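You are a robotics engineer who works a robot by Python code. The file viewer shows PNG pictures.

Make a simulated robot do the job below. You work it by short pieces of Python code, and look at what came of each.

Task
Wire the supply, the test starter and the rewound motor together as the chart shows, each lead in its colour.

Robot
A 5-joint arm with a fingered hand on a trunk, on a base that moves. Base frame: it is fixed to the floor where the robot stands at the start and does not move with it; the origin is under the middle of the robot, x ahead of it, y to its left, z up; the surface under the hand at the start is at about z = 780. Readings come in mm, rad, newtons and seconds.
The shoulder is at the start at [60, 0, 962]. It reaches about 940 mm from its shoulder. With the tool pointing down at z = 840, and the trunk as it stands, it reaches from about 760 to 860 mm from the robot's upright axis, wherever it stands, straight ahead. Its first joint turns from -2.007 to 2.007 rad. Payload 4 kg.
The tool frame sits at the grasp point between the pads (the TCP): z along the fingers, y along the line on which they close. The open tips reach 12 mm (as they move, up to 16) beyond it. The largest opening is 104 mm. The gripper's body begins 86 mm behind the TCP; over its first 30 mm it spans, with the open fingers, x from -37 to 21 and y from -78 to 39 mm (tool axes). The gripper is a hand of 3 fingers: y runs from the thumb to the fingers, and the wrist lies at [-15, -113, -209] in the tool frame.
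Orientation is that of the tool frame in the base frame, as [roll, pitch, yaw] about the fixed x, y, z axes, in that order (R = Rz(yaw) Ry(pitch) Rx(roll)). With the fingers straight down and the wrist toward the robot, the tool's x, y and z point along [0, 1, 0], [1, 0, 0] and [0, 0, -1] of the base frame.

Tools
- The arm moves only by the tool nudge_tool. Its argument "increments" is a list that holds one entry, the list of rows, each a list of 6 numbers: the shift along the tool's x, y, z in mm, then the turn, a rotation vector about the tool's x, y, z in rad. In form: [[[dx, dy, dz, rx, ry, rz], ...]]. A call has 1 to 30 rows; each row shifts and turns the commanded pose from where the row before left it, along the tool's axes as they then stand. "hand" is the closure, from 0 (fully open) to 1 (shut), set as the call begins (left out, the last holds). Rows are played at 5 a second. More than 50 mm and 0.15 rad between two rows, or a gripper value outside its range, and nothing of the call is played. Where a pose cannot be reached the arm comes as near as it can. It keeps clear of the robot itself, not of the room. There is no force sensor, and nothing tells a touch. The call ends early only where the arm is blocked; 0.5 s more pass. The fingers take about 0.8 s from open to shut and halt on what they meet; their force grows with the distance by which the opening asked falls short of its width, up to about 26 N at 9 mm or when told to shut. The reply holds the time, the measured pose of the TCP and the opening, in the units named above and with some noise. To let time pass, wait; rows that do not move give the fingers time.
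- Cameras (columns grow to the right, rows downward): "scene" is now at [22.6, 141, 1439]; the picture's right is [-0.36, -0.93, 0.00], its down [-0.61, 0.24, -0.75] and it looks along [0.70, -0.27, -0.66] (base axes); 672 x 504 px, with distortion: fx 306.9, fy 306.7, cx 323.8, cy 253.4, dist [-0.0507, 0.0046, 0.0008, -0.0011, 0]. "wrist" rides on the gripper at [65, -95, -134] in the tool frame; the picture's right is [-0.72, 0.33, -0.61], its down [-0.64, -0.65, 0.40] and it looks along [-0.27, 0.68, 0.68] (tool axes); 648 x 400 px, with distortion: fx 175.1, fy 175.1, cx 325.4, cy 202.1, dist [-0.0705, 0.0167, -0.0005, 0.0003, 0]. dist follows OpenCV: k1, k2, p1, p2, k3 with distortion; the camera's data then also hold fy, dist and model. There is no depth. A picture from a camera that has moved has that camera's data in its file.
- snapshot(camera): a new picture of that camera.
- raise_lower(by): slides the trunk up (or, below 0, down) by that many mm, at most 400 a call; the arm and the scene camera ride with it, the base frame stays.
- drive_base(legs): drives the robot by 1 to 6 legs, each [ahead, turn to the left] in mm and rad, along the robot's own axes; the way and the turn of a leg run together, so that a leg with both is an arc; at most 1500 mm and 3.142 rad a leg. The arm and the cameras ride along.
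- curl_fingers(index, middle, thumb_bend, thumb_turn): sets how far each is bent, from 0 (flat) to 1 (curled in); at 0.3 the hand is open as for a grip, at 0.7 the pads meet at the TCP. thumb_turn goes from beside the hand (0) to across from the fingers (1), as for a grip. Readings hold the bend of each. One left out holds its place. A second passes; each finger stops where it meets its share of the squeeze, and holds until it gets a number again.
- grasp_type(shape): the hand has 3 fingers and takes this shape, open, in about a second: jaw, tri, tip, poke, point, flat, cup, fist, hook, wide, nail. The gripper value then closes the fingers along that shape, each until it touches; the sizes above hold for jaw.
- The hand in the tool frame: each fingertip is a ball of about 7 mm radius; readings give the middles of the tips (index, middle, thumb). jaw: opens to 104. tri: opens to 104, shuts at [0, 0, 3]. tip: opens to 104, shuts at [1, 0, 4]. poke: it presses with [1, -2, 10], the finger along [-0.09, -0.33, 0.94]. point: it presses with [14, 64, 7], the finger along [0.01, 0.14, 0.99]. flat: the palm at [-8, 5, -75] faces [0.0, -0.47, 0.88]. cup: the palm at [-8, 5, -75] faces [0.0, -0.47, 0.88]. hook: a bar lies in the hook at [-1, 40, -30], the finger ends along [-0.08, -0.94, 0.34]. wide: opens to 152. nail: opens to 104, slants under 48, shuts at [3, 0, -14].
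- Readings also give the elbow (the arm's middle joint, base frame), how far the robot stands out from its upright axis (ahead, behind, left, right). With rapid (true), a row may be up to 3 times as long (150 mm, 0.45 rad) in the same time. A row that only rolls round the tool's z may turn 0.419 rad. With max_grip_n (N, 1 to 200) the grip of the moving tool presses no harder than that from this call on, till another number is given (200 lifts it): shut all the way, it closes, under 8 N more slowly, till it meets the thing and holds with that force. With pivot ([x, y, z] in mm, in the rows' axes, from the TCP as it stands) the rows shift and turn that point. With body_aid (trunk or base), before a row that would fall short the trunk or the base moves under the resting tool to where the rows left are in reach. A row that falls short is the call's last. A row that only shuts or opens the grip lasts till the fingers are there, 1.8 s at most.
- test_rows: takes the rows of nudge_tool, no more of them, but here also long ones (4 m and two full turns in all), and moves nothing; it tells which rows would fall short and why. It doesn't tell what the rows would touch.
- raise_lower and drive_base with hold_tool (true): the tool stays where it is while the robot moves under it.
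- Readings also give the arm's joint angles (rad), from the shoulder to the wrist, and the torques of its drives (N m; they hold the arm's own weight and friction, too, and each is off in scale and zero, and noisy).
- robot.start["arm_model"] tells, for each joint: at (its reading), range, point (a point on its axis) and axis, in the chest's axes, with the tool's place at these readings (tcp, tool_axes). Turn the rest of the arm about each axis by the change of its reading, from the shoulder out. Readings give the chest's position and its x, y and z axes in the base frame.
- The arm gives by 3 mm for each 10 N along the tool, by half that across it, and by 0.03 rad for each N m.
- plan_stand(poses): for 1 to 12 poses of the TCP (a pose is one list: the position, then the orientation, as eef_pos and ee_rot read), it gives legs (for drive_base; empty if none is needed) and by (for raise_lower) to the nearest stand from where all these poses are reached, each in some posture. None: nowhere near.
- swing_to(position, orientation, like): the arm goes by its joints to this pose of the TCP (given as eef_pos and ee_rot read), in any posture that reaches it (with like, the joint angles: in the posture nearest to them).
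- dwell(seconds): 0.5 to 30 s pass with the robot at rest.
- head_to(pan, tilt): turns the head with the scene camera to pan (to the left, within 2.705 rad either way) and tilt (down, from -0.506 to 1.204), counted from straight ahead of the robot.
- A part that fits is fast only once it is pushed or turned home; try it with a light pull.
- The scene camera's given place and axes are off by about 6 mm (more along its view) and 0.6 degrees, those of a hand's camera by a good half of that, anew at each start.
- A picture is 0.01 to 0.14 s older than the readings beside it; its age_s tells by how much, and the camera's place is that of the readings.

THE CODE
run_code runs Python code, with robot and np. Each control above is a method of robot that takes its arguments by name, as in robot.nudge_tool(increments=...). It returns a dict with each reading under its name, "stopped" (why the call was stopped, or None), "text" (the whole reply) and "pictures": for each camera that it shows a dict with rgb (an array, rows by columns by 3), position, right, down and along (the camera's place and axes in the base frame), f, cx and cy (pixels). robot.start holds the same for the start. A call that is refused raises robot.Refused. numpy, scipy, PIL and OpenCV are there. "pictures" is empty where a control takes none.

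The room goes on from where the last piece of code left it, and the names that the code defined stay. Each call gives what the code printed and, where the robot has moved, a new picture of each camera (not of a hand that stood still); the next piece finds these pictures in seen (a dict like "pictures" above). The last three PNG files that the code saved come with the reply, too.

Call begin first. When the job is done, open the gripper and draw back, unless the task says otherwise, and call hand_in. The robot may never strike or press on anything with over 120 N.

Request:
begin()

```text
The code runs in /workdir/runs/start0.
time_s: 0.0
eef_pos: [563.4, 21.5, 1020.2]
ee_rot: [3.141, -0.007, 1.577]
width: 103.6
shape: jaw
bend: [0.3, 0.3, 0.3, 0.97]
fingertips: [[6.0, 58.1, 3.4], [-11.4, 58.8, 4.3], [-0.3, -59.7, 1.6]]
joint angles: [-0.014, 0.012, 0.0, 1.873, 0.0, 0.611, 0.01]
joint torques: [-0.1, -9.71, 0.7, -7.55, 0.02, -0.73, 0.03]
elbow: [101.3, 3.7, 1300.4]
trunk travel left (down, up): [-475.0, 515.0]
robot x, y, heading: [1.4, -0.0, 0.0]
stands out: [640.0, 286.0, 326.0, 326.0]
chest position: [1.5, -0.7, 964.6]
chest axes: [[1.0, 0.0, 0.0], [0.0, 1.0, -0.0001], [0.0, 0.0001, 1.0]]
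head pan, tilt: [-0.368, 0.719]
at 0 s; pictures: scene, wrist
```

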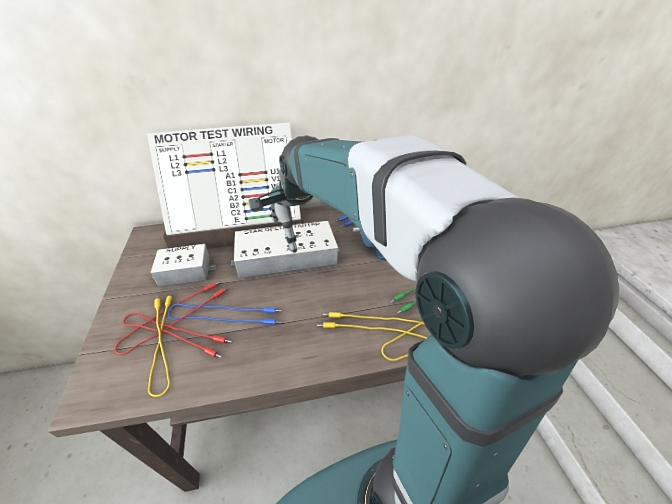

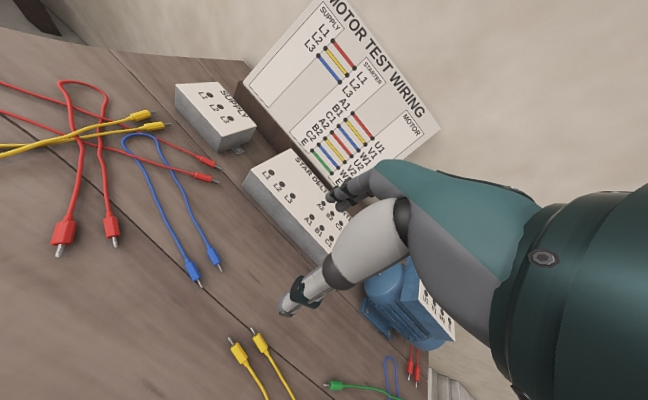

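```python
import json
for k,v in robot.start.items():
    if k!='pictures': print(k, v)
for c,p in robot.start['pictures'].items():
    print(c,{k:(v if k!='rgb' else v.shape) for k,v in p.items()})
from PIL import Image
im=Image.fromarray(robot.start['pictures']['scene']['rgb']).crop((100,110,440,410)).resize((1360,1200),Image.LANCZOS); im.save('a.png')
import os,time; print(os.getcwd(), os.listdir('.'))
```

```text
stopped None
text time_s: 0.0
eef_pos: [563.4, 21.5, 1020.2]
ee_rot: [3.141, -0.007, 1.577]
width: 103.6
shape: jaw
bend: [0.3, 0.3, 0.3, 0.97]
fingertips: [[6.0, 58.1, 3.4], [-11.4, 58.8, 4.3], [-0.3, -59.7, 1.6]]
joint angles: [-0.014, 0.012, 0.0, 1.873, 0.0, 0.611, 0.01]
joint torques: [-0.1, -9.71, 0.7, -7.55, 0.02, -0.73, 0.03]
elbow: [101.3, 3.7, 1300.4]
trunk travel left (down, up): [-475.0, 515.0]
robot x, y, heading: [1.4, -0.0, 0.0]
stands out: [640.0, 286.0, 326.0, 326.0]
chest position: [1.5, -0.7, 964.6]
chest axes: [[1.0, 0.0, 0.0], [0.0, 1.0, -0.0001], [0.0, 0.0001, 1.0]]
head pan, tilt: [-0.368, 0.719]
time_s 0.0
eef_pos [563.4, 21.5, 1020.2]
ee_rot [3.141, -0.007, 1.577]
width 103.6
shape jaw
bend [0.3, 0.3, 0.3, 0.97]
fingertips [[6.0, 58.1, 3.4], [-11.4, 58.8, 4.3], [-0.3, -59.7, 1.6]]
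joint angles [-0.014, 0.012, 0.0, 1.873, 0.0, 0.611, 0.01]
joint torques [-0.1, -9.71, 0.7, -7.55, 0.02, -0.73, 0.03]
elbow [101.3, 3.7, 1300.4]
trunk travel left (down, up) [-475.0, 515.0]
robot x, y, heading [1.4, -0.0, 0.0]
stands out [640.0, 286.0, 326.0, 326.0]
chest position [1.5, -0.7, 964.6]
chest axes [[1.0, 0.0, 0.0], [0.0, 1.0, -0.0001], [0.0, 0.0001, 1.0]]
head pan, tilt [-0.368, 0.719]
arm_model {'at': [-0.01361, 0.01274, 0.0, 1.87256, 0.0, 0.61052, 0.011], 'range': [[-1.95477, 1.95477], [-0.31416, 2.70526], [0.0, 0.0], [0.03491, 2.56563], [0.0, 0.0], [-2.00713, 2.00713], [-3.00197, 3.00197]], 'point': [[60.0, -0.1, -102.9], [60.0, -0.1, -2.9], [61.3, -0.1, 98.9], [101.7, 0.5, 335.9], [221.2, 2.1, 336.4], [450.4, 5.2, 261.7], [492.6, 5.8, 205.8]], 'axis': [[0.0, 0.0001, -1.0], [-0.0136, 0.9999, 0.0001], [0.0, 0.0, 0.0], [-0.0136, 0.9999, 0.0001], [0.0, 0.0, 0.0], [-0.0136, 0.9999, 0.0001], [0.6017, 0.0082, -0.7987]], 'slides': [False, False, False, False, False, False, False], 'tcp': [563.8, 22.3, 52.6], 'tool_axes': [[-0.0048, 1.0, 0.0067], [1.0, 0.0048, -0.0001], [-0.0002, 0.0067, -1.0]]}
scene {'position': array([  22.6,  141. , 1439. ]), 'right': array([-3.606e-01, -9.327e-01,  1.000e-04]), 'down': array([-0.6144,  0.2374, -0.7525]), 'along': array([ 0.7018, -0.2714, -0.6586]), 'f': 306.9, 'cx': 323.8, 'cy': 253.4, 'fy': 306.7, 'dist': array([-0.0507,  0.0046,  0.0008, -0.0011,  0.    ]), 'model': 'radial', 'age_s': 0.029, 'rgb': (504, 672, 3)}
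wrist {'position': array([ 467.5,   87.3, 1155.3]), 'right': array([ 0.3288, -0.7225,  0.6081]), 'down': array([-0.6489, -0.6407, -0.4105]), 'along': array([ 0.6862, -0.2596, -0.6794]), 'f': 175.1, 'cx': 325.4, 'cy': 202.1, 'fy': 175.1, 'dist': array([-0.0705,  0.0167, -0.0005,  0.0003,  0.    ]), 'model': 'radial', 'age_s': 0.015, 'rgb': (400, 648, 3)}
/workdir/runs/start0 ['now.json', '.link', '.new', 'a.png', '.mark', '.shown', 'printed.txt', 'pics']
at 0 s; pictures: a.png
```

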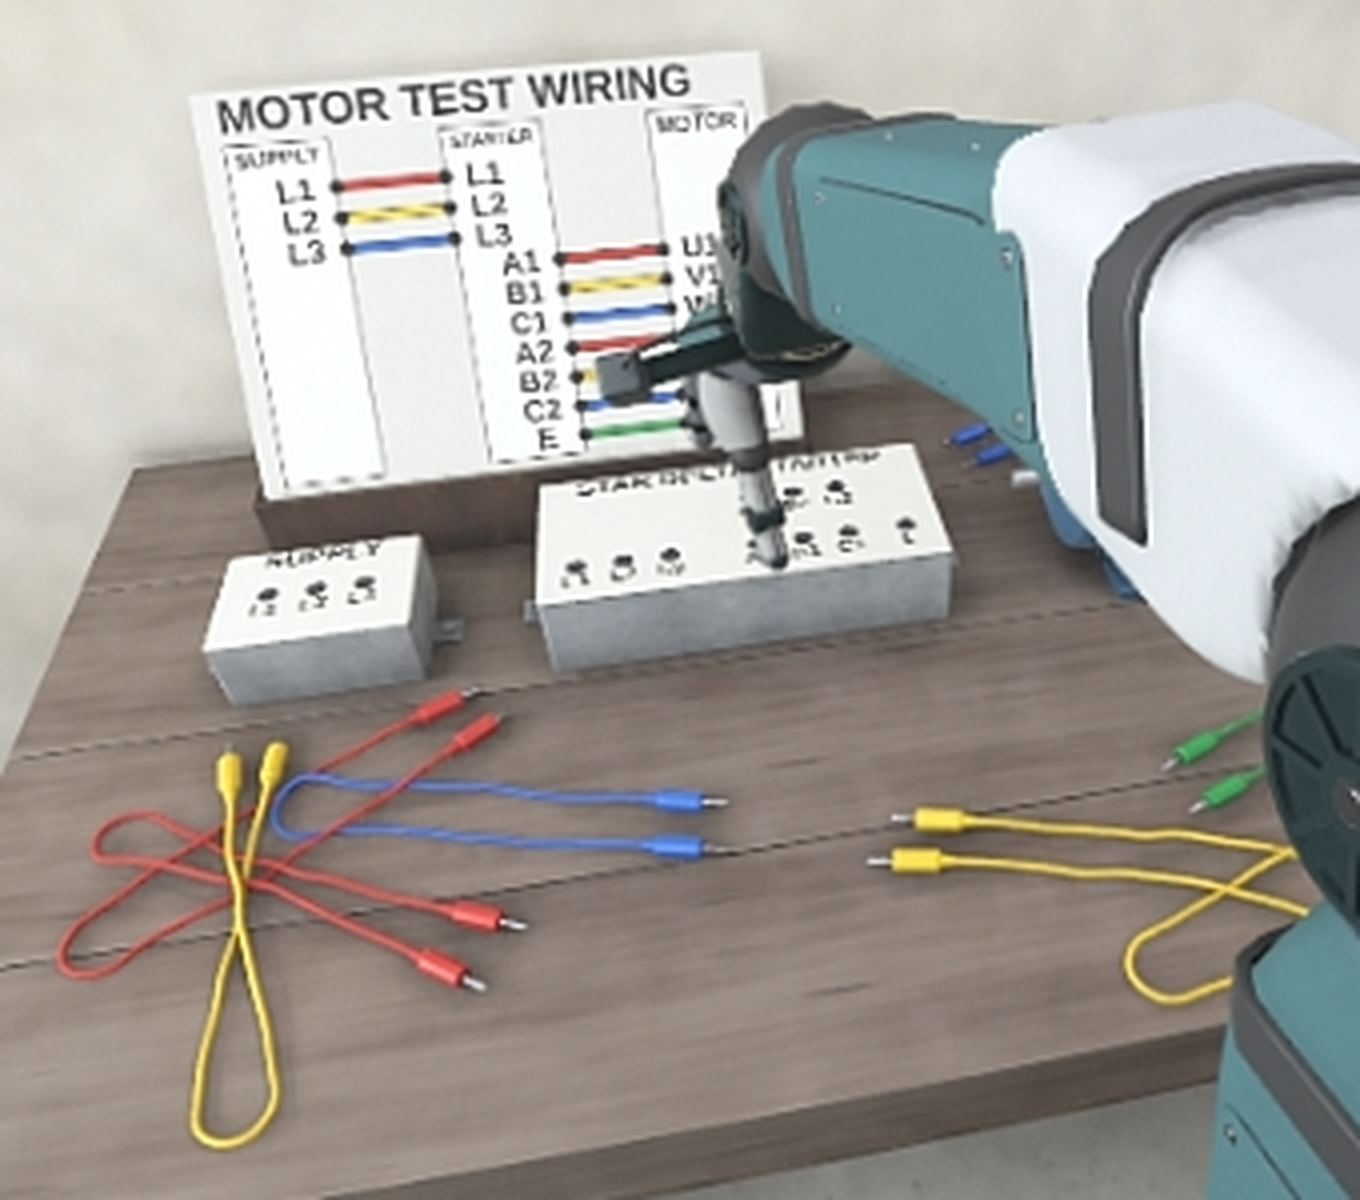

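```python
lib = r'''
import numpy as np, cv2, pickle, os
from PIL import Image, ImageDraw
from scipy.spatial.transform import Rotation as Rot
from scipy.optimize import least_squares
np.set_printoptions(precision=3, suppress=True, linewidth=160)
def unit(v): v=np.array(v,float); return v/np.linalg.norm(v)
def Rrpy(r): return Rot.from_euler('xyz',r).as_matrix()
def rpy(R): return Rot.from_matrix(R).as_euler('xyz')
def Rv(v): return Rot.from_rotvec(np.array(v,float)).as_matrix()
def vR(R): return Rot.from_matrix(R).as_rotvec()
def Kof(p): return np.array([[p['f'],0,p['cx']],[0,p['fy'],p['cy']],[0,0,1.]])
def Rcam(p):
    M=np.array([p['right'],p['down'],p['along']],float).T
    u,s,vt=np.linalg.svd(M); return u@vt
def proj(p,X):
    X=np.array(X,float); sh=X.shape
    c=(X.reshape(-1,3)-p['position'])@Rcam(p)
    x=c[:,0]/c[:,2]; y=c[:,1]/c[:,2]; k1,k2,p1,p2,k3=p['dist']; r2=x*x+y*y
    d=1+k1*r2+k2*r2*r2+k3*r2**3
    xd=x*d+2*p1*x*y+p2*(r2+2*x*x); yd=y*d+p1*(r2+2*y*y)+2*p2*x*y
    return np.stack([p['f']*xd+p['cx'],p['fy']*yd+p['cy']],-1).reshape(sh[:-1]+(2,))
def ray(p,uv):
    uv=np.array(uv,float); sh=uv.shape; uv=uv.reshape(-1,2)
    xd=(uv[:,0]-p['cx'])/p['f']; yd=(uv[:,1]-p['cy'])/p['fy']; k1,k2,p1,p2,k3=p['dist']
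    x=xd.copy(); y=yd.copy()
    for i in range(40):
        r2=x*x+y*y; d=1+k1*r2+k2*r2*r2+k3*r2**3
        x,y=(xd-(2*p1*x*y+p2*(r2+2*x*x)))/d,(yd-(p1*(r2+2*y*y)+2*p2*x*y))/d
    v=np.stack([x,y,np.ones_like(x)],-1)@Rcam(p).T
    v/=np.linalg.norm(v,axis=1,keepdims=True)
    return v.reshape(sh[:-1]+(3,))
def onz(p,uv,z):
    d=ray(p,uv); t=(z-p['position'][2])/d[...,2]
    return p['position']+d*t[...,None]
def tri(obs):
    A=np.zeros((3,3)); b=np.zeros(3)
    for p,uv in obs:
        d=ray(p,uv); M=np.eye(3)-np.outer(d,d); A+=M; b+=M@p['position']
    X=np.linalg.solve(A,b)
    return X,[np.round(proj(p,X)-np.array(uv),1) for p,uv in obs]
def crop(p,box,s=4,name='a.png',grid=None,marks=None,lines=None):
    rgb=p['rgb'] if isinstance(p,dict) else p
    x0,y0,x1,y1=[int(v) for v in box]
    im=Image.fromarray(rgb).crop((x0,y0,x1,y1)).resize((int((x1-x0)*s),int((y1-y0)*s)),Image.BICUBIC)
    d=ImageDraw.Draw(im)
    f=lambda u,v:((u-x0+.5)*s,(v-y0+.5)*s)
    if grid:
        for u in range((x0//grid+1)*grid,x1,grid):
            a=f(u,0)[0]; d.line([a,0,a,8],fill=(255,255,0)); d.text((a+2,8),str(u),fill=(255,255,0))
        for v in range((y0//grid+1)*grid,y1,grid):
            a=f(0,v)[1]; d.line([0,a,8,a],fill=(255,255,0)); d.text((10,a-5),str(v),fill=(255,255,0))
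    if marks is not None:
        for m in marks:
            a,b=f(m[0],m[1]); d.line([a-4,b,a+4,b],fill=(0,255,255)); d.line([a,b-4,a,b+4],fill=(0,255,255))
    if lines is not None:
        for L in lines:
            d.line([f(*m) for m in L],fill=(255,0,255))
    if name: im.save(name)
    return im
def ortho(p,z,xr,yr,s=2,name='o.png',grid=50,marks=None):
    # top view: up = +x, left = +y
    xs=xr[1]-(np.arange(int((xr[1]-xr[0])*s))+.5)/s; ys=yr[1]-(np.arange(int((yr[1]-yr[0])*s))+.5)/s
    X,Y=np.meshgrid(xs,ys,indexing='ij'); P=np.stack([X,Y,np.full_like(X,z)],-1)
    uv=proj(p,P).astype(np.float32)
    c=(P-p['position'])@Rcam(p); uv[(c[...,2]<=0)|(np.hypot(c[...,0],c[...,1])>2.6*c[...,2])]=-10
    im=Image.fromarray(cv2.remap(p['rgb'],uv[...,0],uv[...,1],cv2.INTER_CUBIC))
    d=ImageDraw.Draw(im)
    if grid:
        for x in range((int(xr[0])//grid+1)*grid,int(xr[1]),grid):
            a=(xr[1]-x)*s; d.line([0,a,8,a],fill=(255,255,0)); d.text((10,a-5),str(x),fill=(255,255,0))
            for y in range((int(yr[0])//grid+1)*grid,int(yr[1]),grid):
                b=(yr[1]-y)*s; d.ellipse([b-1,a-1,b+1,a+1],fill=(255,255,0))
        for y in range((int(yr[0])//grid+1)*grid,int(yr[1]),grid):
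            b=(yr[1]-y)*s; d.line([b,0,b,8],fill=(255,255,0)); d.text((b+2,8),str(y),fill=(255,255,0))
    if marks is not None:
        for m in marks:
            a=(yr[1]-m[1])*s; b=(xr[1]-m[0])*s; d.line([a-4,b,a+4,b],fill=(0,255,255)); d.line([a,b-4,a,b+4],fill=(0,255,255))
    if name: im.save(name)
    return im
def tile(ims,name='t.png',cols=None):
    cols=cols or len(ims); rows=(len(ims)+cols-1)//cols
    w=max(i.width for i in ims); h=max(i.height for i in ims)
    T=Image.new('RGB',(w*cols,h*rows))
    for k,i in enumerate(ims): T.paste(i,((k%cols)*w,(k//cols)*h))
    T.save(name); return T
'''
open('lib.py','w').write(lib); exec(lib)
AM=robot.start['arm_model']
r=robot.head_to(pan=-1.3,tilt=0.6); print(r['text'])
s1=robot.snapshot(camera='scene'); print(s1.keys())
r=robot.head_to(pan=1.0,tilt=0.6)
s2=robot.snapshot(camera='scene')
r=robot.head_to(pan=0.0,tilt=0.8)
s3=robot.snapshot(camera='scene')
tile([Image.fromarray(s['pictures']['scene']['rgb']) for s in (s2,s1)])
```

```text
time_s: 1.6
eef_pos: [563.6, 22.9, 1022.8]
ee_rot: [3.141, -0.007, 1.577]
width: 103.6
shape: jaw
bend: [0.3, 0.3, 0.3, 0.97]
fingertips: [[6.0, 58.1, 3.4], [-11.4, 58.8, 4.3], [-0.3, -59.7, 1.6]]
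joint angles: [-0.014, 0.012, 0.0, 1.868, 0.0, 0.616, 0.01]
joint torques: [-0.24, -9.79, 0.72, -7.67, 0.02, -0.71, 0.03]
elbow: [102.7, -1.9, 1300.6]
trunk travel left (down, up): [-475.0, 515.0]
robot x, y, heading: [1.4, -0.0, 0.0]
stands out: [640.0, 286.0, 326.0, 326.0]
chest position: [1.5, -0.7, 964.6]
chest axes: [[1.0, 0.0, 0.0], [0.0, 1.0, -0.0001], [0.0, 0.0001, 1.0]]
head pan, tilt: [-1.299, 0.6]
dict_keys(['stopped', 'text', 'taken', 'pictures'])
at 6 s; pictures: scene, wrist, t.png
```

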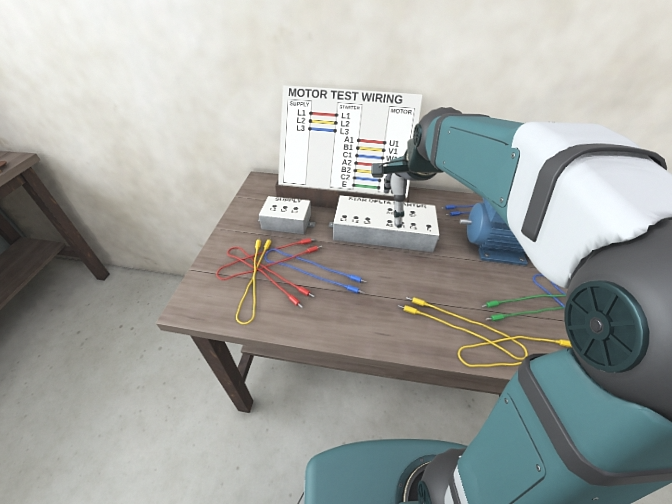

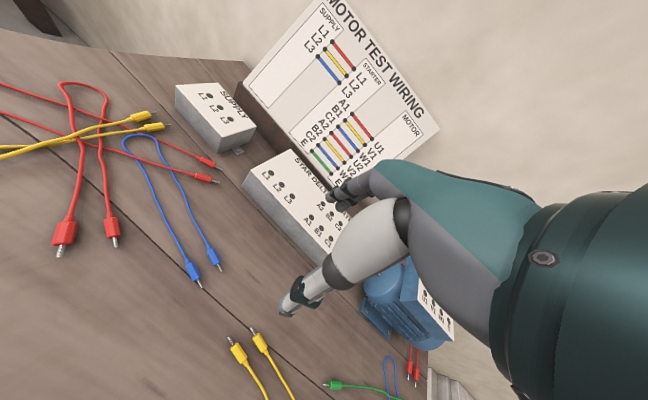

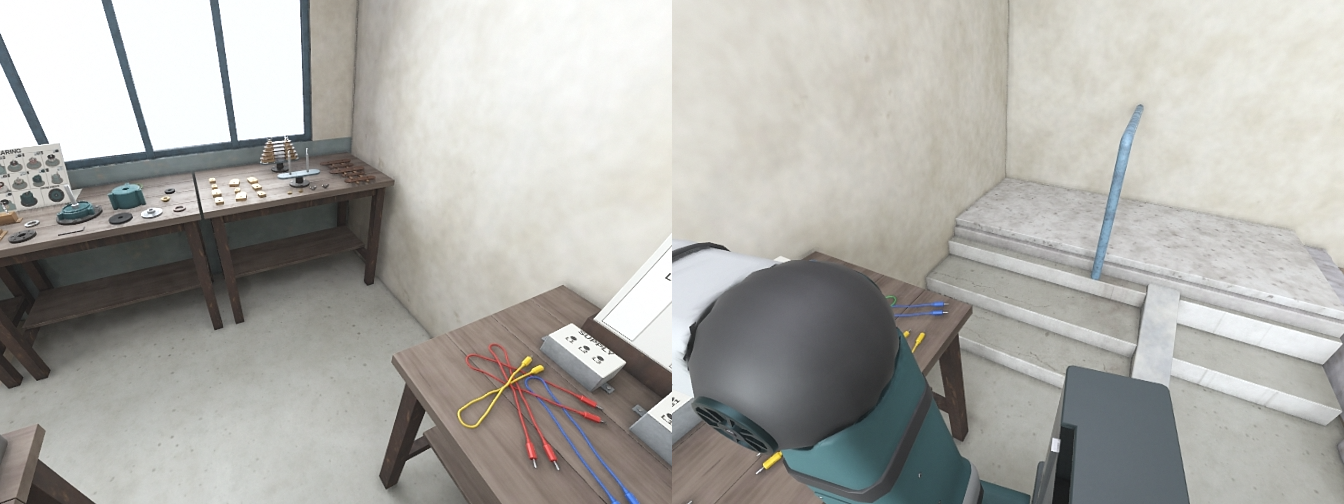

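```python
lib2 = r'''
JI=[0,1,3,5,6]
AT=np.array(AM['at'])[JI]; PT=np.array(AM['point'])[JI]; AX=np.array([unit(AM['axis'][i]) for i in JI]); RNG=np.array(AM['range'])[JI]
T0=np.array(AM['tcp'],float); _u,_s,_v=np.linalg.svd(np.array(AM['tool_axes']).T); R0=_u@_v
def fkc(q,full=False):
    R=np.eye(3); t=np.zeros(3); pts=[]; axs=[]
    for i in range(5):
        pts.append(R@PT[i]+t); axs.append(R@AX[i])
        Ri=Rv(AX[i]*(q[i]-AT[i])); t=t+R@(PT[i]-Ri@PT[i]); R=R@Ri
    if full: return R@T0+t,R@R0,np.array(pts),np.array(axs)
    return R@T0+t,R@R0
class S: pass
st=S()
def upd(r):
    if 'eef_pos' in r:
        st.r=r; st.p=np.array(r['eef_pos'],float); st.R=Rrpy(r['ee_rot']); st.q=np.array(r['joint angles'])[JI]
        st.cp=np.array(r['chest position'],float); u,s,v=np.linalg.svd(np.array(r['chest axes']).T); st.cR=u@v
        st.base=np.array(r['robot x, y, heading']); st.tips=np.array(r['fingertips']); st.w=r['width']; st.tau=np.array(r['joint torques'])[JI]
    return r
def fk(q,cp=None,cR=None):
    cp=st.cp if cp is None else cp; cR=st.cR if cR is None else cR
    p,R=fkc(q); return cp+cR@p,cR@R
def q7(q): return [float(v) for v in (q[0],q[1],0,q[2],0,q[3],q[4])]
def snap(c):
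    p=robot.snapshot(camera=c)['pictures'][c]; return p
def show():
    print('t',st.r['time_s'],'p',st.p,'rpy',rpy(st.R),'q',st.q,'w',st.w,'base',st.base,'cz',st.cp[2],'stopped',st.r['stopped'])
def swingq(q):
    p,R=fk(q); r=upd(robot.swing_to(position=p.tolist(),orientation=rpy(R).tolist(),like=q7(q))); return r
'''
open('lib2.py','w').write(lib2); exec(lib2)
upd(r); print(fk(st.q), st.p, st.R)
print('roll axis in tool',R0.T@AX[4],'pt',R0.T@(PT[4]-T0),'wrist',R0.T@(PT[3]-T0))
q=np.array([1.5,0.3,1.5,0.7,0.0]); print(fk(q))
swingq(np.array([0.7,0.1,1.7,0.65,0.0])); show()
swingq(q); show()
upd(robot.head_to(pan=-0.35,tilt=0.8))
```

```text
(array([ 565.379,   21.768, 1019.048]), array([[-0.006,  1.   , -0.   ],
       [ 1.   ,  0.006,  0.006],
       [ 0.006, -0.   , -1.   ]])) [ 563.6   22.9 1022.8] [[-0.006  1.     0.001]
 [ 1.     0.006  0.007]
 [ 0.007  0.001 -1.   ]]
roll axis in tool [-0.     0.602  0.799] pt [ -15.131  -71.299 -153.295] wrist [ -15.154 -113.509 -209.191]
(array([ 119.241, -600.612, 1020.906]), array([[ 0.997,  0.071, -0.   ],
       [ 0.071, -0.997,  0.004],
       [-0.   , -0.004, -1.   ]]))
t 8.5 p [ 489.6 -342.5 1048.6] rpy [3.095 0.003 0.873] q [ 0.7    0.105  1.703  0.641 -0.003] w 103.6 base [ 1.4 -0.   0. ] cz 964.6 stopped None
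t 10.6 p [ 118.9 -600.2 1020.4] rpy [-3.139 -0.002  0.072] q [1.497 0.305 1.503 0.693 0.002] w 103.6 base [ 1.4 -0.   0. ] cz 964.6 stopped None
at 12 s; pictures: scene, wrist
```

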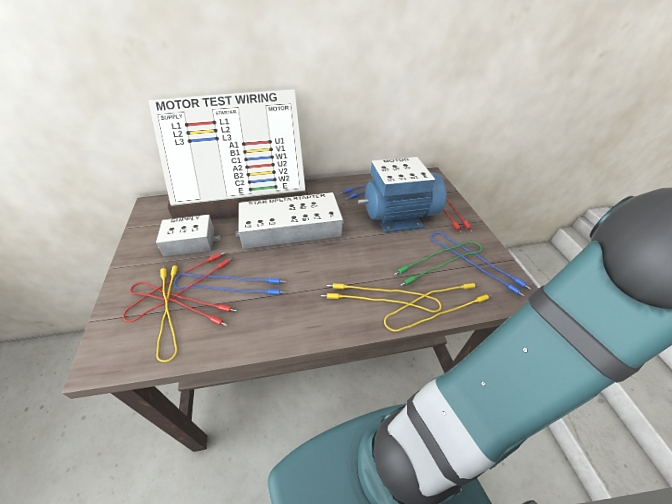

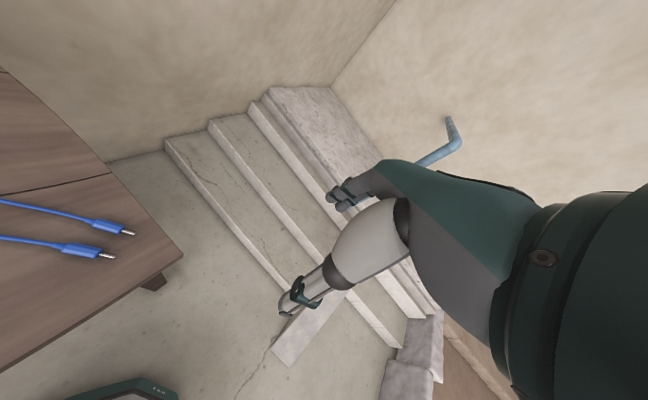

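```python
P0=seen['scene']
ortho(P0,783,(330,1100),(-750,600),s=1.2,name='o.png')
crop(P0,(140,80,480,260),4,'a.png')
```

```text
at 12 s; pictures: o.png, a.png
```

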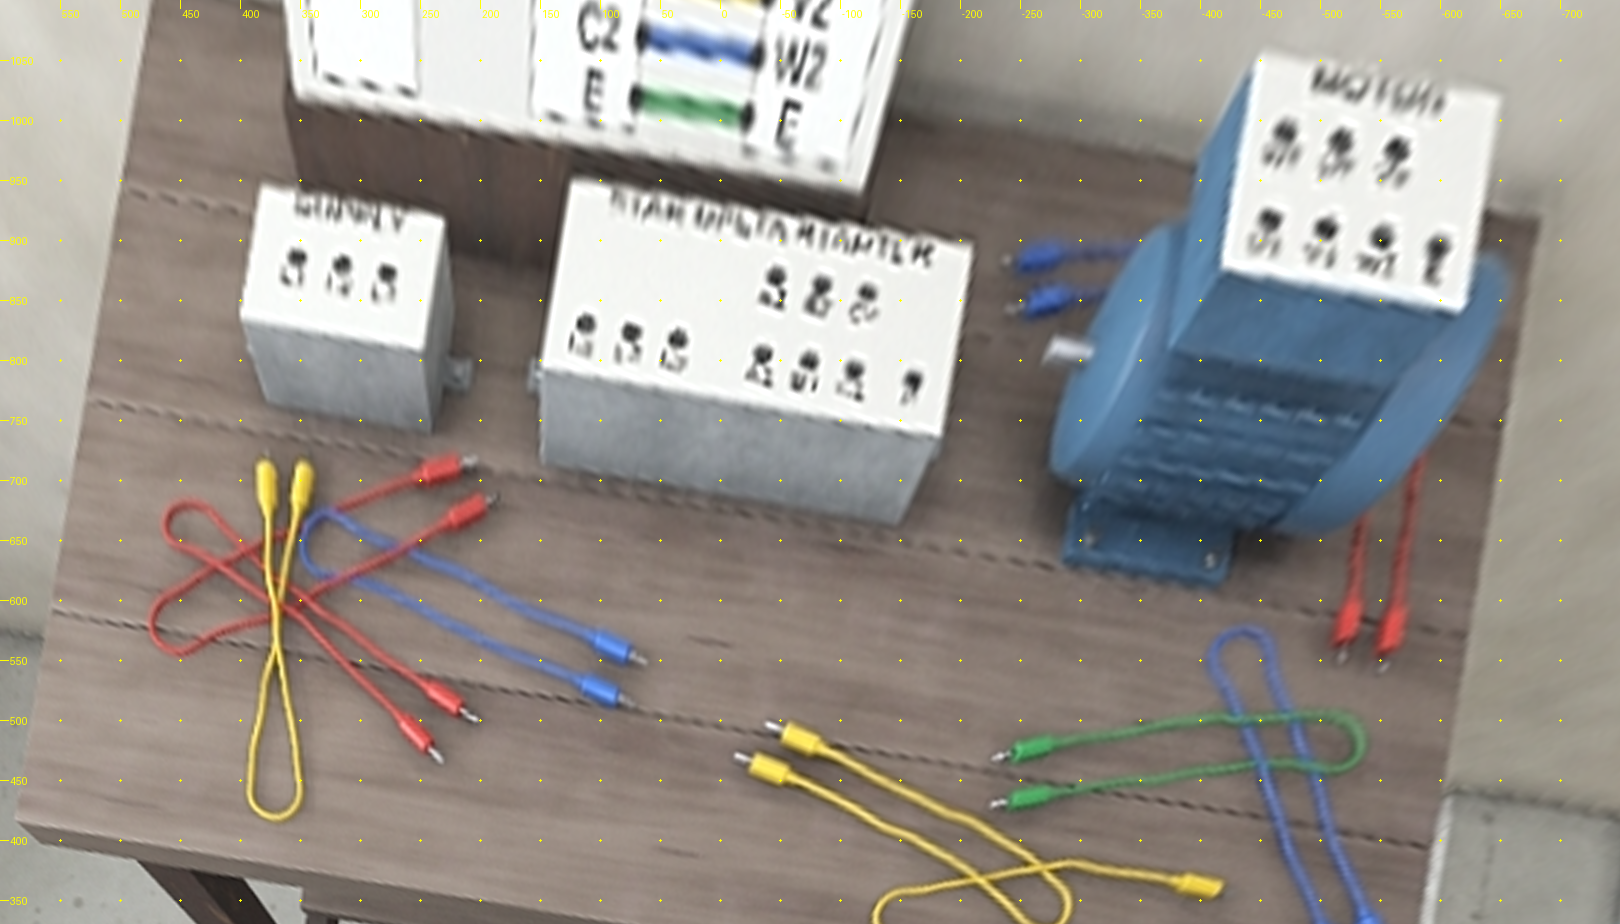

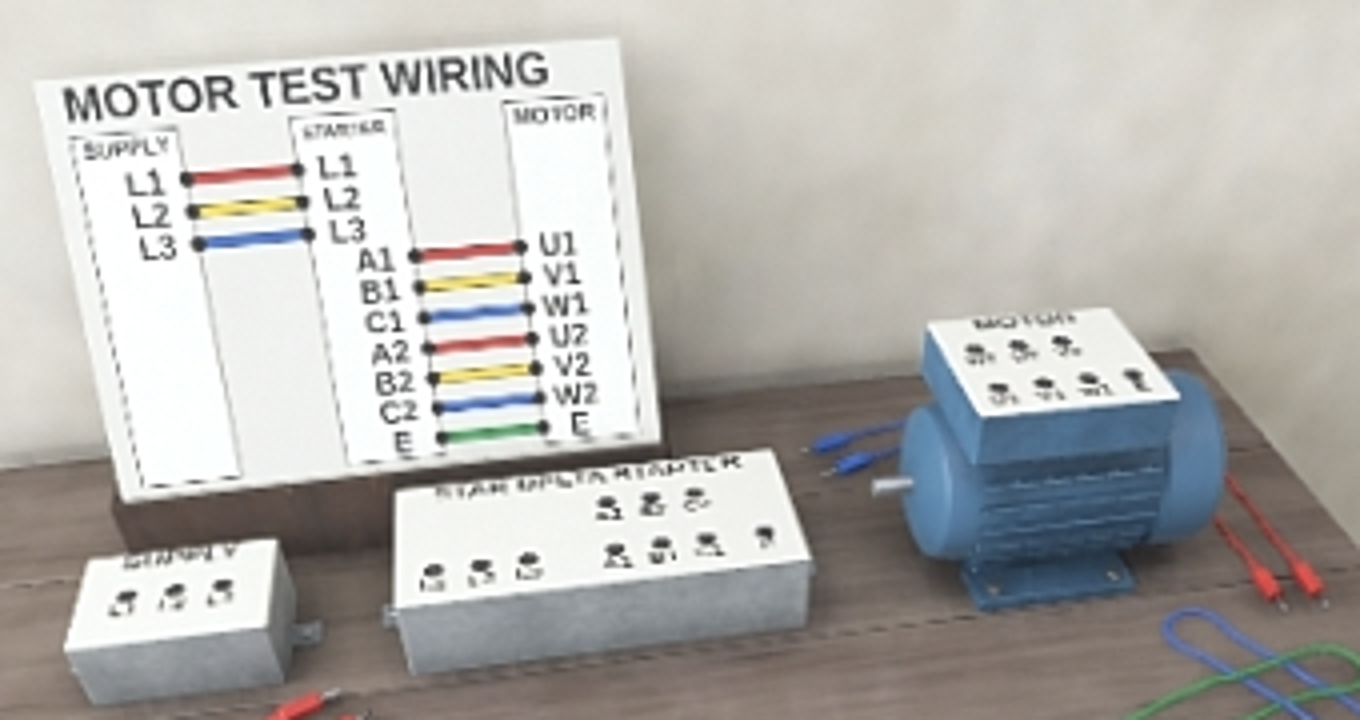

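```python
lib3 = r'''
A_T=R0.T@AX[4]; W_T=R0.T@(PT[3]-T0)
def ik(p,cons,q0=None,pt=(0,0,0),cp=None,cR=None,wo=300.):
    """tool point pt at world p; cons: list of (tool vec, world vec[,weight]) or callables(R)->residuals"""
    q0=st.q if q0 is None else q0; pt=np.array(pt,float)
    def f(q):
        P,R=fk(q,cp,cR); r=[P+R@pt-p]
        for c in cons:
            if callable(c): r.append(np.atleast_1d(c(R))*wo)
            else: r.append((R@np.array(c[0],float)-np.array(c[1],float))*wo*(c[2] if len(c)>2 else 1))
        r.append((q-q0)*1e-3)
        return np.concatenate(r)
    s=least_squares(f,np.clip(q0,RNG[:,0]+.021,RNG[:,1]-.021),bounds=(RNG[:,0]+.02,RNG[:,1]-.02))
    return s.x,np.linalg.norm(s.fun)
def pitch_of(q): return q[1]+q[2]+q[3]   # 2.496: tool z down at roll 0 ; pi/2: roll axis level
def ikpr(p,pitch,roll,pt=(0,0,0),q0=None,cp=None,cR=None):
    pt=np.array(pt,float); cp_=st.cp if cp is None else cp; cR_=st.cR if cR is None else cR
    l=cR_.T@(np.array(p)-cp_)
    x0=np.array([-np.arctan2(l[1],l[0]-60),0.5,1.6]) if q0 is None else np.array(q0[:3])
    def mk(x): return np.array([x[0],x[1],x[2],pitch-x[1]-x[2],roll])
    def f(x):
        P,R=fk(mk(x),cp,cR); return P+R@pt-p
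    s=least_squares(f,np.clip(x0,RNG[:3,0]+.021,RNG[:3,1]-.021),bounds=(RNG[:3,0]+.02,RNG[:3,1]-.02))
    q=mk(s.x); e=np.linalg.norm(s.fun)
    if abs(q[3])>RNG[3,1]-.02 or abs(roll)>RNG[4,1]-.02: e+=1000
    return q,e
'''
open('lib3.py','w').write(lib3); exec(lib3)
LOG=[]
def look(tag='',scene=True):
    w=snap('wrist'); s=snap('scene') if scene else None
    d=dict(tag=tag,w=w,s=s,p=st.p.copy(),R=st.R.copy(),q=st.q.copy(),base=st.base.copy(),cp=st.cp.copy(),cR=st.cR.copy(),tips=st.tips.copy())
    LOG.append(d); return d
swingq(np.array([0.7,0.1,1.7,0.65,0.0])); show()
q,e=ikpr([520,60,1000],2.496,0); print(q,e); swingq(q); show()
q,e=ikpr([530,130,860],2.496,0); print(q,e); swingq(q); show()
upd(robot.head_to(pan=0,tilt=0.8))
d=look('left')
crop(d['w'],(0,0,400,400),3,'a.png')
```

```text
t 14.0 p [ 489.6 -342.6 1046.4] rpy [3.095 0.    0.869] q [0.702 0.106 1.703 0.642 0.   ] w 103.6 base [ 1.4 -0.   0. ] cz 964.6 stopped None
[-0.099 -0.096  2.037  0.554  0.   ] 3.0933757704338405e-11
t 16.2 p [ 519.9   59.9 1000. ] rpy [3.139 0.    1.666] q [-0.096 -0.091  2.044  0.539  0.   ] w 103.6 base [ 1.4 -0.   0. ] cz 964.6 stopped None
[-0.241  0.166  2.178  0.152  0.   ] 0.0
t 17.5 p [528.9 130.9 859.6] rpy [-3.139  0.001  1.812] q [-0.239  0.176  2.176  0.145 -0.002] w 103.7 base [ 1.4 -0.   0. ] cz 964.6 stopped None
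at 19 s; pictures: scene, wrist, a.png
```

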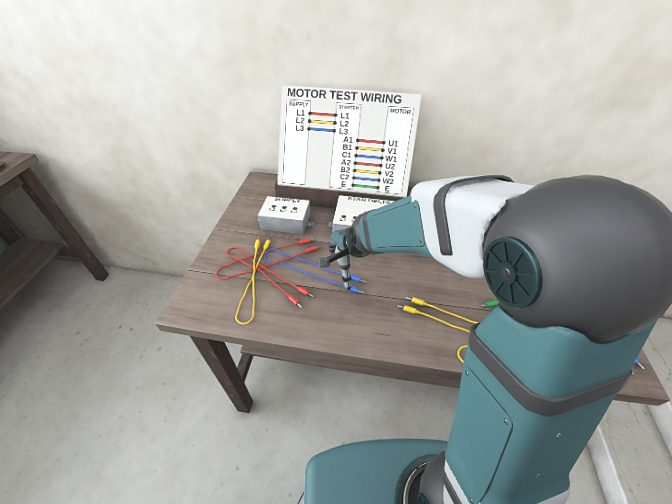

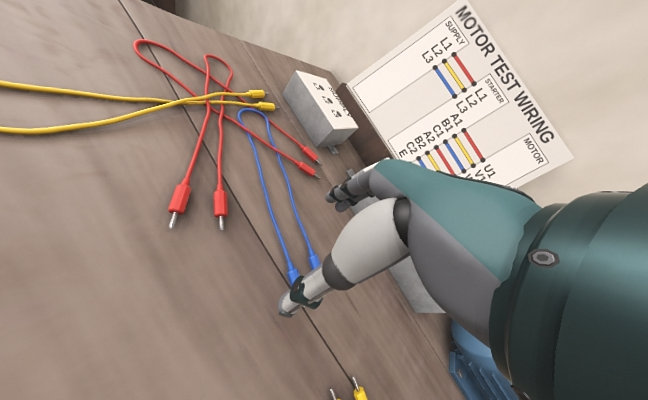

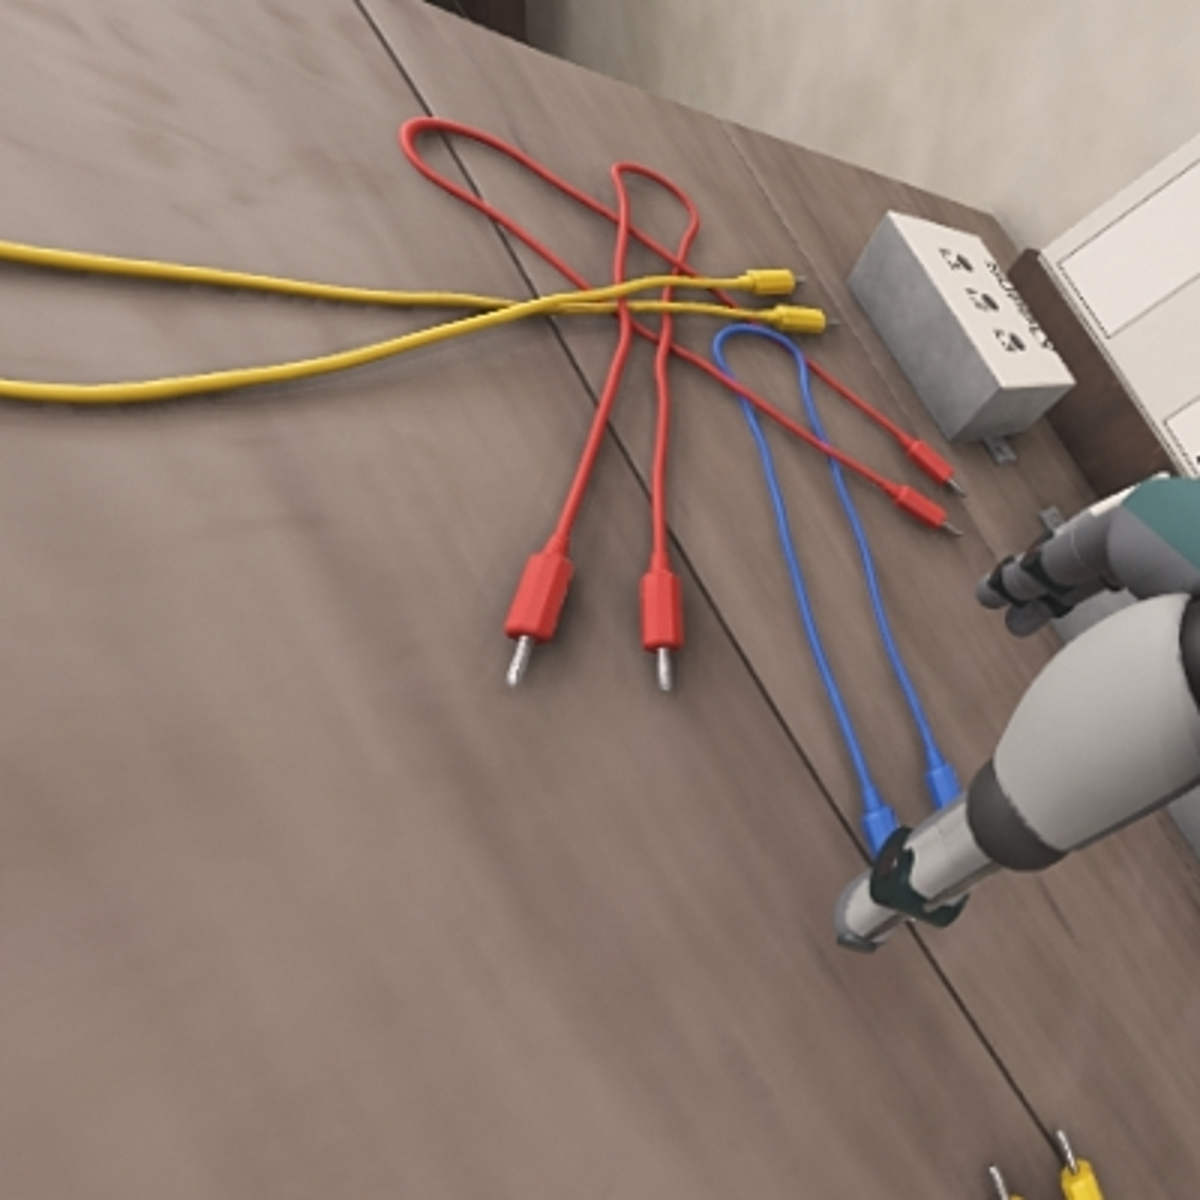

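```python
q,e=ikpr([520,100,1050],2.496,0); swingq(q)
upd(robot.head_to(pan=0,tilt=1.2)); sb=snap('scene'); 
q,e=ikpr([400,230,1330],1.3,0.0); print(q,e)
print(fk(q))
Image.fromarray(sb['rgb']).resize((1008,756)).save('b.png')
```

```text
[-0.57  -0.294  1.954 -0.36   0.   ] 120.65827134410651
(array([ 499.677,  297.966, 1331.915]), array([[-0.539,  0.308,  0.783],
       [ 0.842,  0.198,  0.502],
       [ 0.   ,  0.93 , -0.366]]))
at 21 s; pictures: scene, wrist, b.png
```

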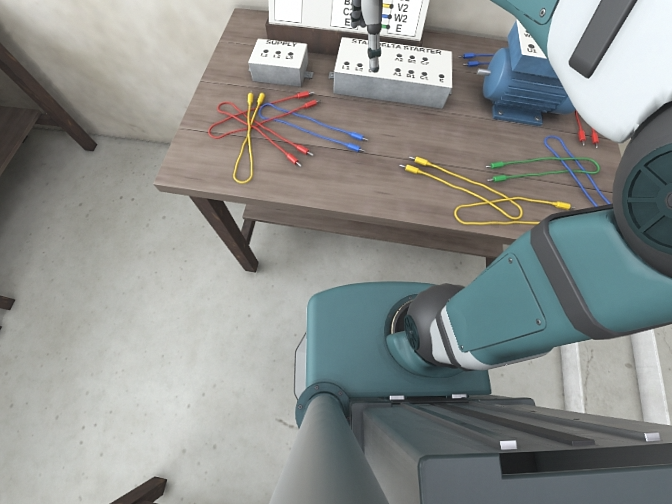

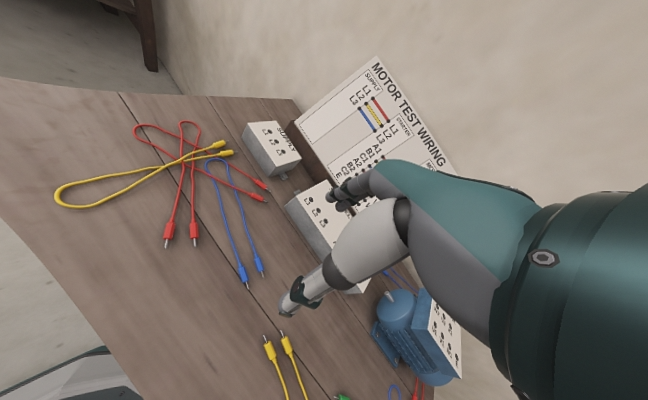

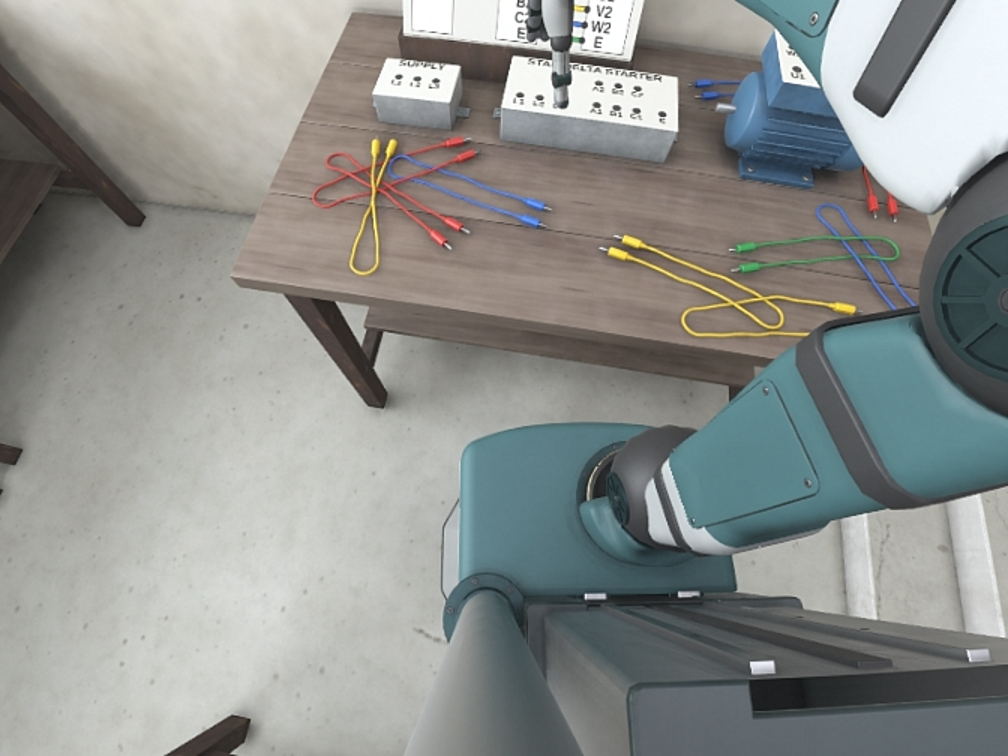

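```python
for q in ([-0.6,-0.28,1.0,1.9,0],[-0.6,-0.28,1.1,1.95,0],[-0.7,-0.28,0.9,1.95,0],[-0.7,-0.1,0.9,1.95,0]):
    print(q,fk(np.array(q))[0])
q=np.array([-0.6,-0.28,1.1,1.95,-1.3]); print(fk(q))
swingq(q); show()
v=st.p-np.array([22,141,1439]); upd(robot.head_to(pan=float(np.arctan2(v[1],v[0])),tilt=float(np.arctan2(-v[2],np.hypot(v[0],v[1])))))
Z=[[[0,0,0,0,0,0]]]
ims=[]
for sh in ('jaw','tri','tip','nail'):
    upd(robot.grasp_type(shape=sh)); 
    for h in (0.5,0.75,0.87,1.0):
        upd(robot.nudge_tool(increments=[[[0]*6]*4],hand=h)); print(sh,h,st.w,st.r['bend'],st.tips.tolist())
        if h==0.87:
            d=look(sh); c=proj(d['s'],st.p); ims.append(crop(d['s'],(c[0]-70,c[1]-80,c[0]+70,c[1]+40),3,None))
            ims.append(crop(d['w'],(270,150,410,270),3,None))
tile(ims,'t.png',4); show()
```

```text
[-0.6, -0.28, 1.0, 1.9, 0] [ 246.566  144.183 1367.654]
[-0.6, -0.28, 1.1, 1.95, 0] [ 241.569  140.764 1335.191]
[-0.7, -0.28, 0.9, 1.95, 0] [ 216.536  149.612 1391.35 ]
[-0.7, -0.1, 0.9, 1.95, 0] [ 272.706  196.922 1345.831]
(array([ 275.721,  109.462, 1339.29 ]), array([[-0.892, -0.09 ,  0.443],
       [-0.286,  0.871, -0.4  ],
       [-0.35 , -0.483, -0.803]]))
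t 23.3 p [ 275.2  110.1 1338.7] rpy [-2.601  0.36  -2.832] q [-0.595 -0.291  1.126  1.934 -1.306] w 103.8 base [ 1.4 -0.   0. ] cz 964.6 stopped None
jaw 0.5 52.3 [0.51, 0.5, 0.5, 1.0] [[5.9, 33.3, 4.5], [-11.1, 32.6, 2.7], [-1.0, -34.3, 3.6]]
jaw 0.75 26.0 [0.6, 0.61, 0.6, 1.0] [[5.9, 20.4, 4.0], [-11.1, 19.4, 2.9], [0.3, -21.0, 3.0]]
jaw 0.87 11.9 [0.65, 0.64, 0.65, 1.0] [[5.7, 13.1, 3.7], [-11.4, 13.7, 3.6], [-0.6, -14.9, 2.7]]
jaw 1.0 0.0 [0.7, 0.72, 0.7, 1.0] [[7.2, 4.4, 4.5], [-13.7, -0.2, 2.0], [-1.3, 0.8, 0.6]]
tri 0.5 51.8 [0.5, 0.5, 0.5, 1.0] [[8.0, 32.7, 4.1], [-9.3, 32.8, 4.7], [0.4, -33.6, 3.0]]
tri 0.75 23.0 [0.6, 0.6, 0.61, 1.0] [[9.6, 19.6, 3.8], [-8.7, 20.1, 4.1], [0.2, -20.5, 3.5]]
tri 0.87 11.7 [0.64, 0.64, 0.65, 1.0] [[8.9, 13.8, 3.7], [-9.8, 13.9, 3.0], [0.1, -15.3, 2.1]]
tri 1.0 0.0 [0.71, 0.73, 0.75, 1.0] [[8.1, 4.2, 3.5], [-11.6, 0.0, 0.8], [-0.5, 2.3, 0.1]]
tip 0.5 51.4 [0.5, 0.93, 0.5, 1.0] [[-0.3, 33.4, 3.8], [-9.2, -4.0, -47.3], [0.5, -33.5, 2.6]]
tip 0.75 25.0 [0.6, 0.93, 0.61, 1.0] [[1.1, 20.6, 3.4], [-9.2, -4.0, -47.3], [-0.2, -20.6, 2.8]]
tip 0.87 11.8 [0.64, 0.93, 0.66, 1.0] [[1.2, 13.8, 3.6], [-9.2, -4.0, -47.3], [-0.3, -15.3, 2.5]]
tip 1.0 0.1 [0.73, 0.96, 0.71, 1.0] [[2.9, -4.6, -0.5], [-8.8, -2.9, -51.8], [-8.0, 3.9, -1.2]]
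nail 0.5 52.8 [0.56, 0.93, 0.38, 1.0] [[0.3, 32.7, -11.1], [-8.8, -4.5, -47.2], [-0.1, -33.4, -11.2]]
nail 0.75 26.3 [0.71, 0.93, 0.5, 1.0] [[2.2, 19.9, -14.1], [-8.8, -4.5, -47.2], [1.9, -21.3, -14.6]]
nail 0.87 13.4 [0.73, 0.93, 0.5, 1.0] [[2.7, 13.9, -12.9], [-8.8, -4.5, -47.2], [2.6, -15.3, -14.9]]
nail 1.0 0.1 [0.77, 0.99, 1.0, 1.0] [[5.0, 1.9, -14.8], [-8.7, -3.3, -56.9], [3.2, -7.2, -15.8]]
t 57.7 p [ 275.   109.2 1338.7] rpy [-2.601  0.359 -2.835] q [-0.595 -0.288  1.121  1.937 -1.302] w 0.1 base [ 1.4 -0.   0. ] cz 964.6 stopped None
at 58 s; pictures: scene, wrist, t.png
```

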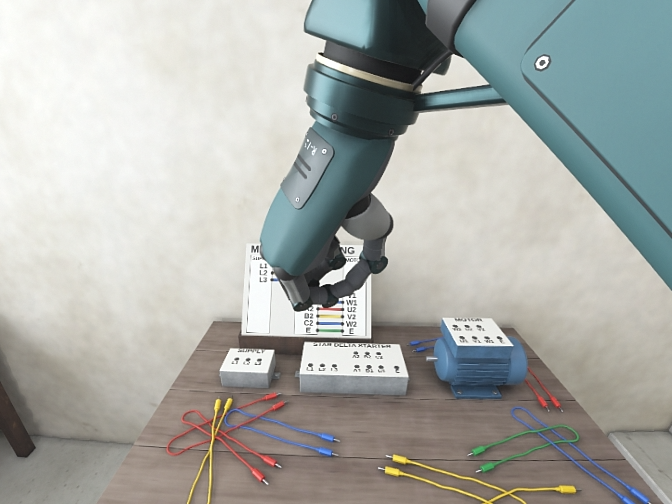

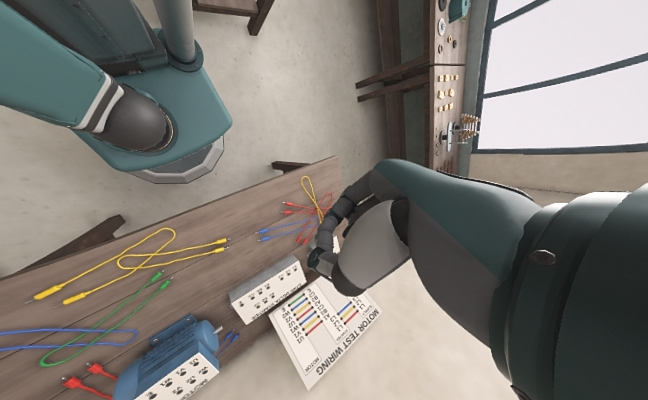

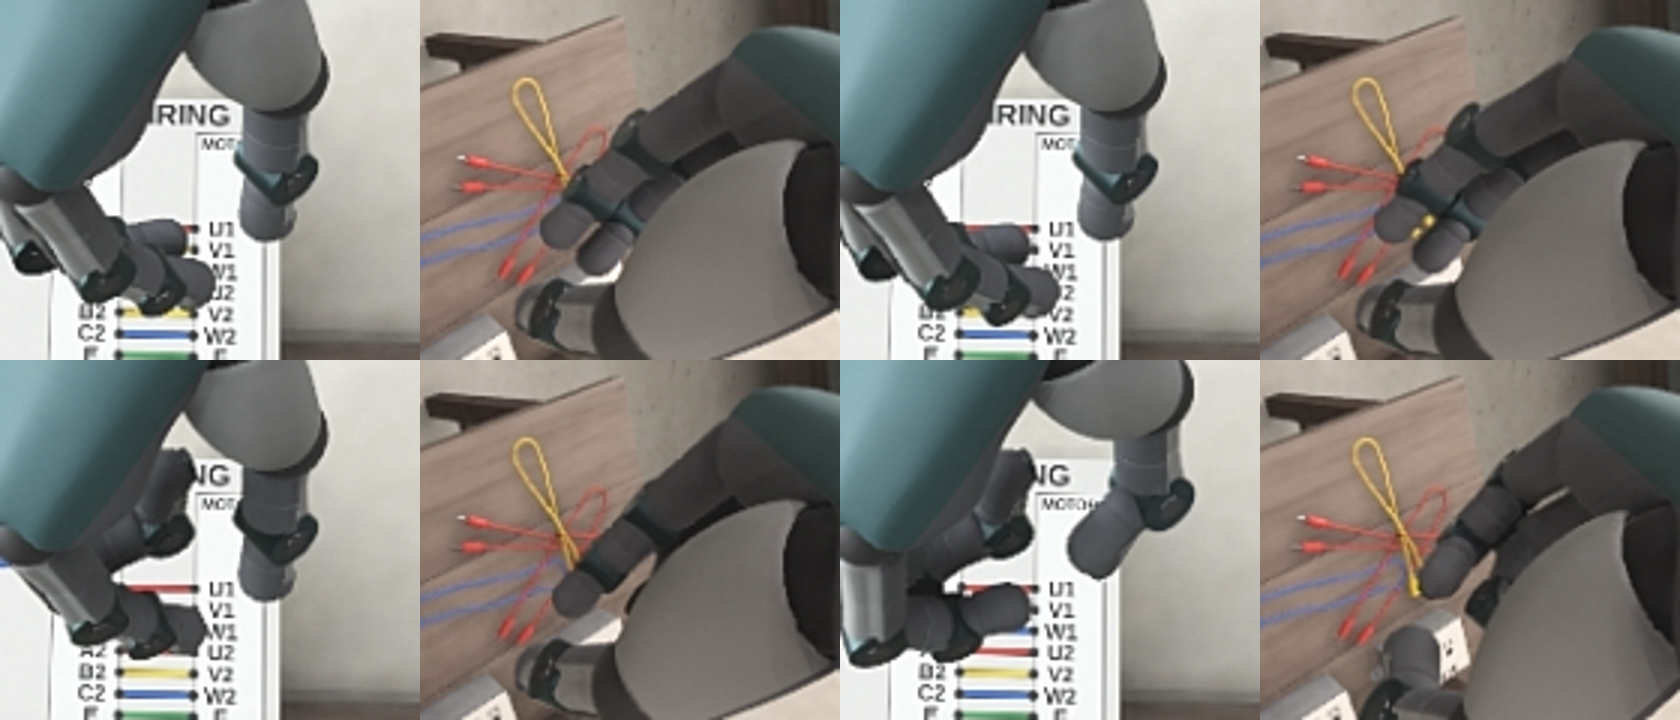

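```python
t0=time.time()
upd(robot.nudge_tool(increments=[[[0]*6]*4],hand=0.3)); upd(robot.grasp_type(shape='tip'))
q,e=ikpr([520,100,1050],2.496,0); swingq(q); print('cmd',fk(q)[0],rpy(fk(q)[1]),q)
A=[]
for i in range(14):
    upd(robot.dwell(seconds=0.5)); A.append(np.r_[st.p,vR(st.R@fk(q)[1].T)*1000,st.q*1000,st.tau,st.base])
A=np.array(A); print(A[:,:11]); print(A.mean(0)); print(A.std(0))
for i in range(4):
    w=snap('wrist'); s=snap('scene'); print(w['position'],w['along'],s['position'],s['along'])
print(robot.snapshot(camera='wrist')['text'])
print(time.time()-t0)
```

```text
cmd [ 519.891  100.009 1050.042] [-3.141  0.     1.755] [-0.184 -0.104  1.903  0.697  0.   ]
[[ 519.4     99.9   1049.5     -2.586   -2.494    1.125 -182.    -101.    1911.     684.      -3.   ]
 [ 519.4     99.9   1049.6     -2.586   -2.394    1.124 -182.    -101.    1911.     684.      -3.   ]
 [ 519.4     99.9   1049.5     -2.586   -2.394    1.124 -182.    -101.    1909.     684.      -3.   ]
 [ 519.3     99.9   1049.5     -2.586   -2.394    1.124 -182.    -101.    1909.     684.      -3.   ]
 [ 519.3     99.9   1049.5     -2.586   -2.394    1.124 -182.    -101.    1909.     684.      -3.   ]
 [ 519.4     99.9   1049.5     -2.586   -2.394    1.124 -182.    -101.    1909.     684.      -3.   ]
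 [ 519.4     99.9   1049.5     -2.586   -2.394    1.124 -182.    -101.    1909.     684.      -3.   ]
 [ 519.4     99.9   1049.5     -2.586   -2.394    1.124 -182.    -101.    1909.     684.      -3.   ]
 [ 519.4     99.9   1049.6     -2.586   -2.394    1.124 -182.    -101.    1909.     684.      -3.   ]
 [ 519.3     99.9   1049.5     -2.586   -2.394    1.124 -182.    -101.    1909.     684.      -3.   ]
 [ 519.4     99.9   1049.5     -2.586   -2.394    1.124 -182.    -101.    1909.     684.      -3.   ]
 [ 519.4     99.9   1049.5     -2.586   -2.394    1.124 -182.    -101.    1909.     684.      -3.   ]
 [ 519.3     99.9   1049.5     -2.586   -2.394    1.124 -182.    -101.    1909.     684.      -3.   ]
 [ 519.4     99.9   1049.5     -2.586   -2.394    1.124 -182.    -101.    1909.     684.      -3.   ]]
[ 519.371   99.9   1049.514   -2.586   -2.401    1.124 -182.    -101.    1909.286  684.      -3.      -0.196   -7.76    -7.661   -0.691    0.016    1.4
    0.       0.   ]
[0.045 0.    0.035 0.    0.026 0.    0.    0.    0.7   0.    0.    0.075 0.089 0.051 0.016 0.017 0.    0.    0.   ]
[ 414.2  147.2 1183.4] [ 0.723 -0.139 -0.676] [  37.6  160.9 1471.4] [ 0.923 -0.114 -0.367]
[ 414.2  147.2 1183.4] [ 0.723 -0.139 -0.676] [  37.6  160.9 1471.4] [ 0.923 -0.114 -0.367]
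[ 414.2  147.2 1183.4] [ 0.723 -0.139 -0.676] [  37.6  160.9 1471.4] [ 0.923 -0.114 -0.367]
[ 414.2  147.2 1183.4] [ 0.723 -0.139 -0.676] [  37.6  160.9 1471.4] [ 0.923 -0.114 -0.367]
taken
15.50251054763794
at 69 s; pictures: scene, wrist
```

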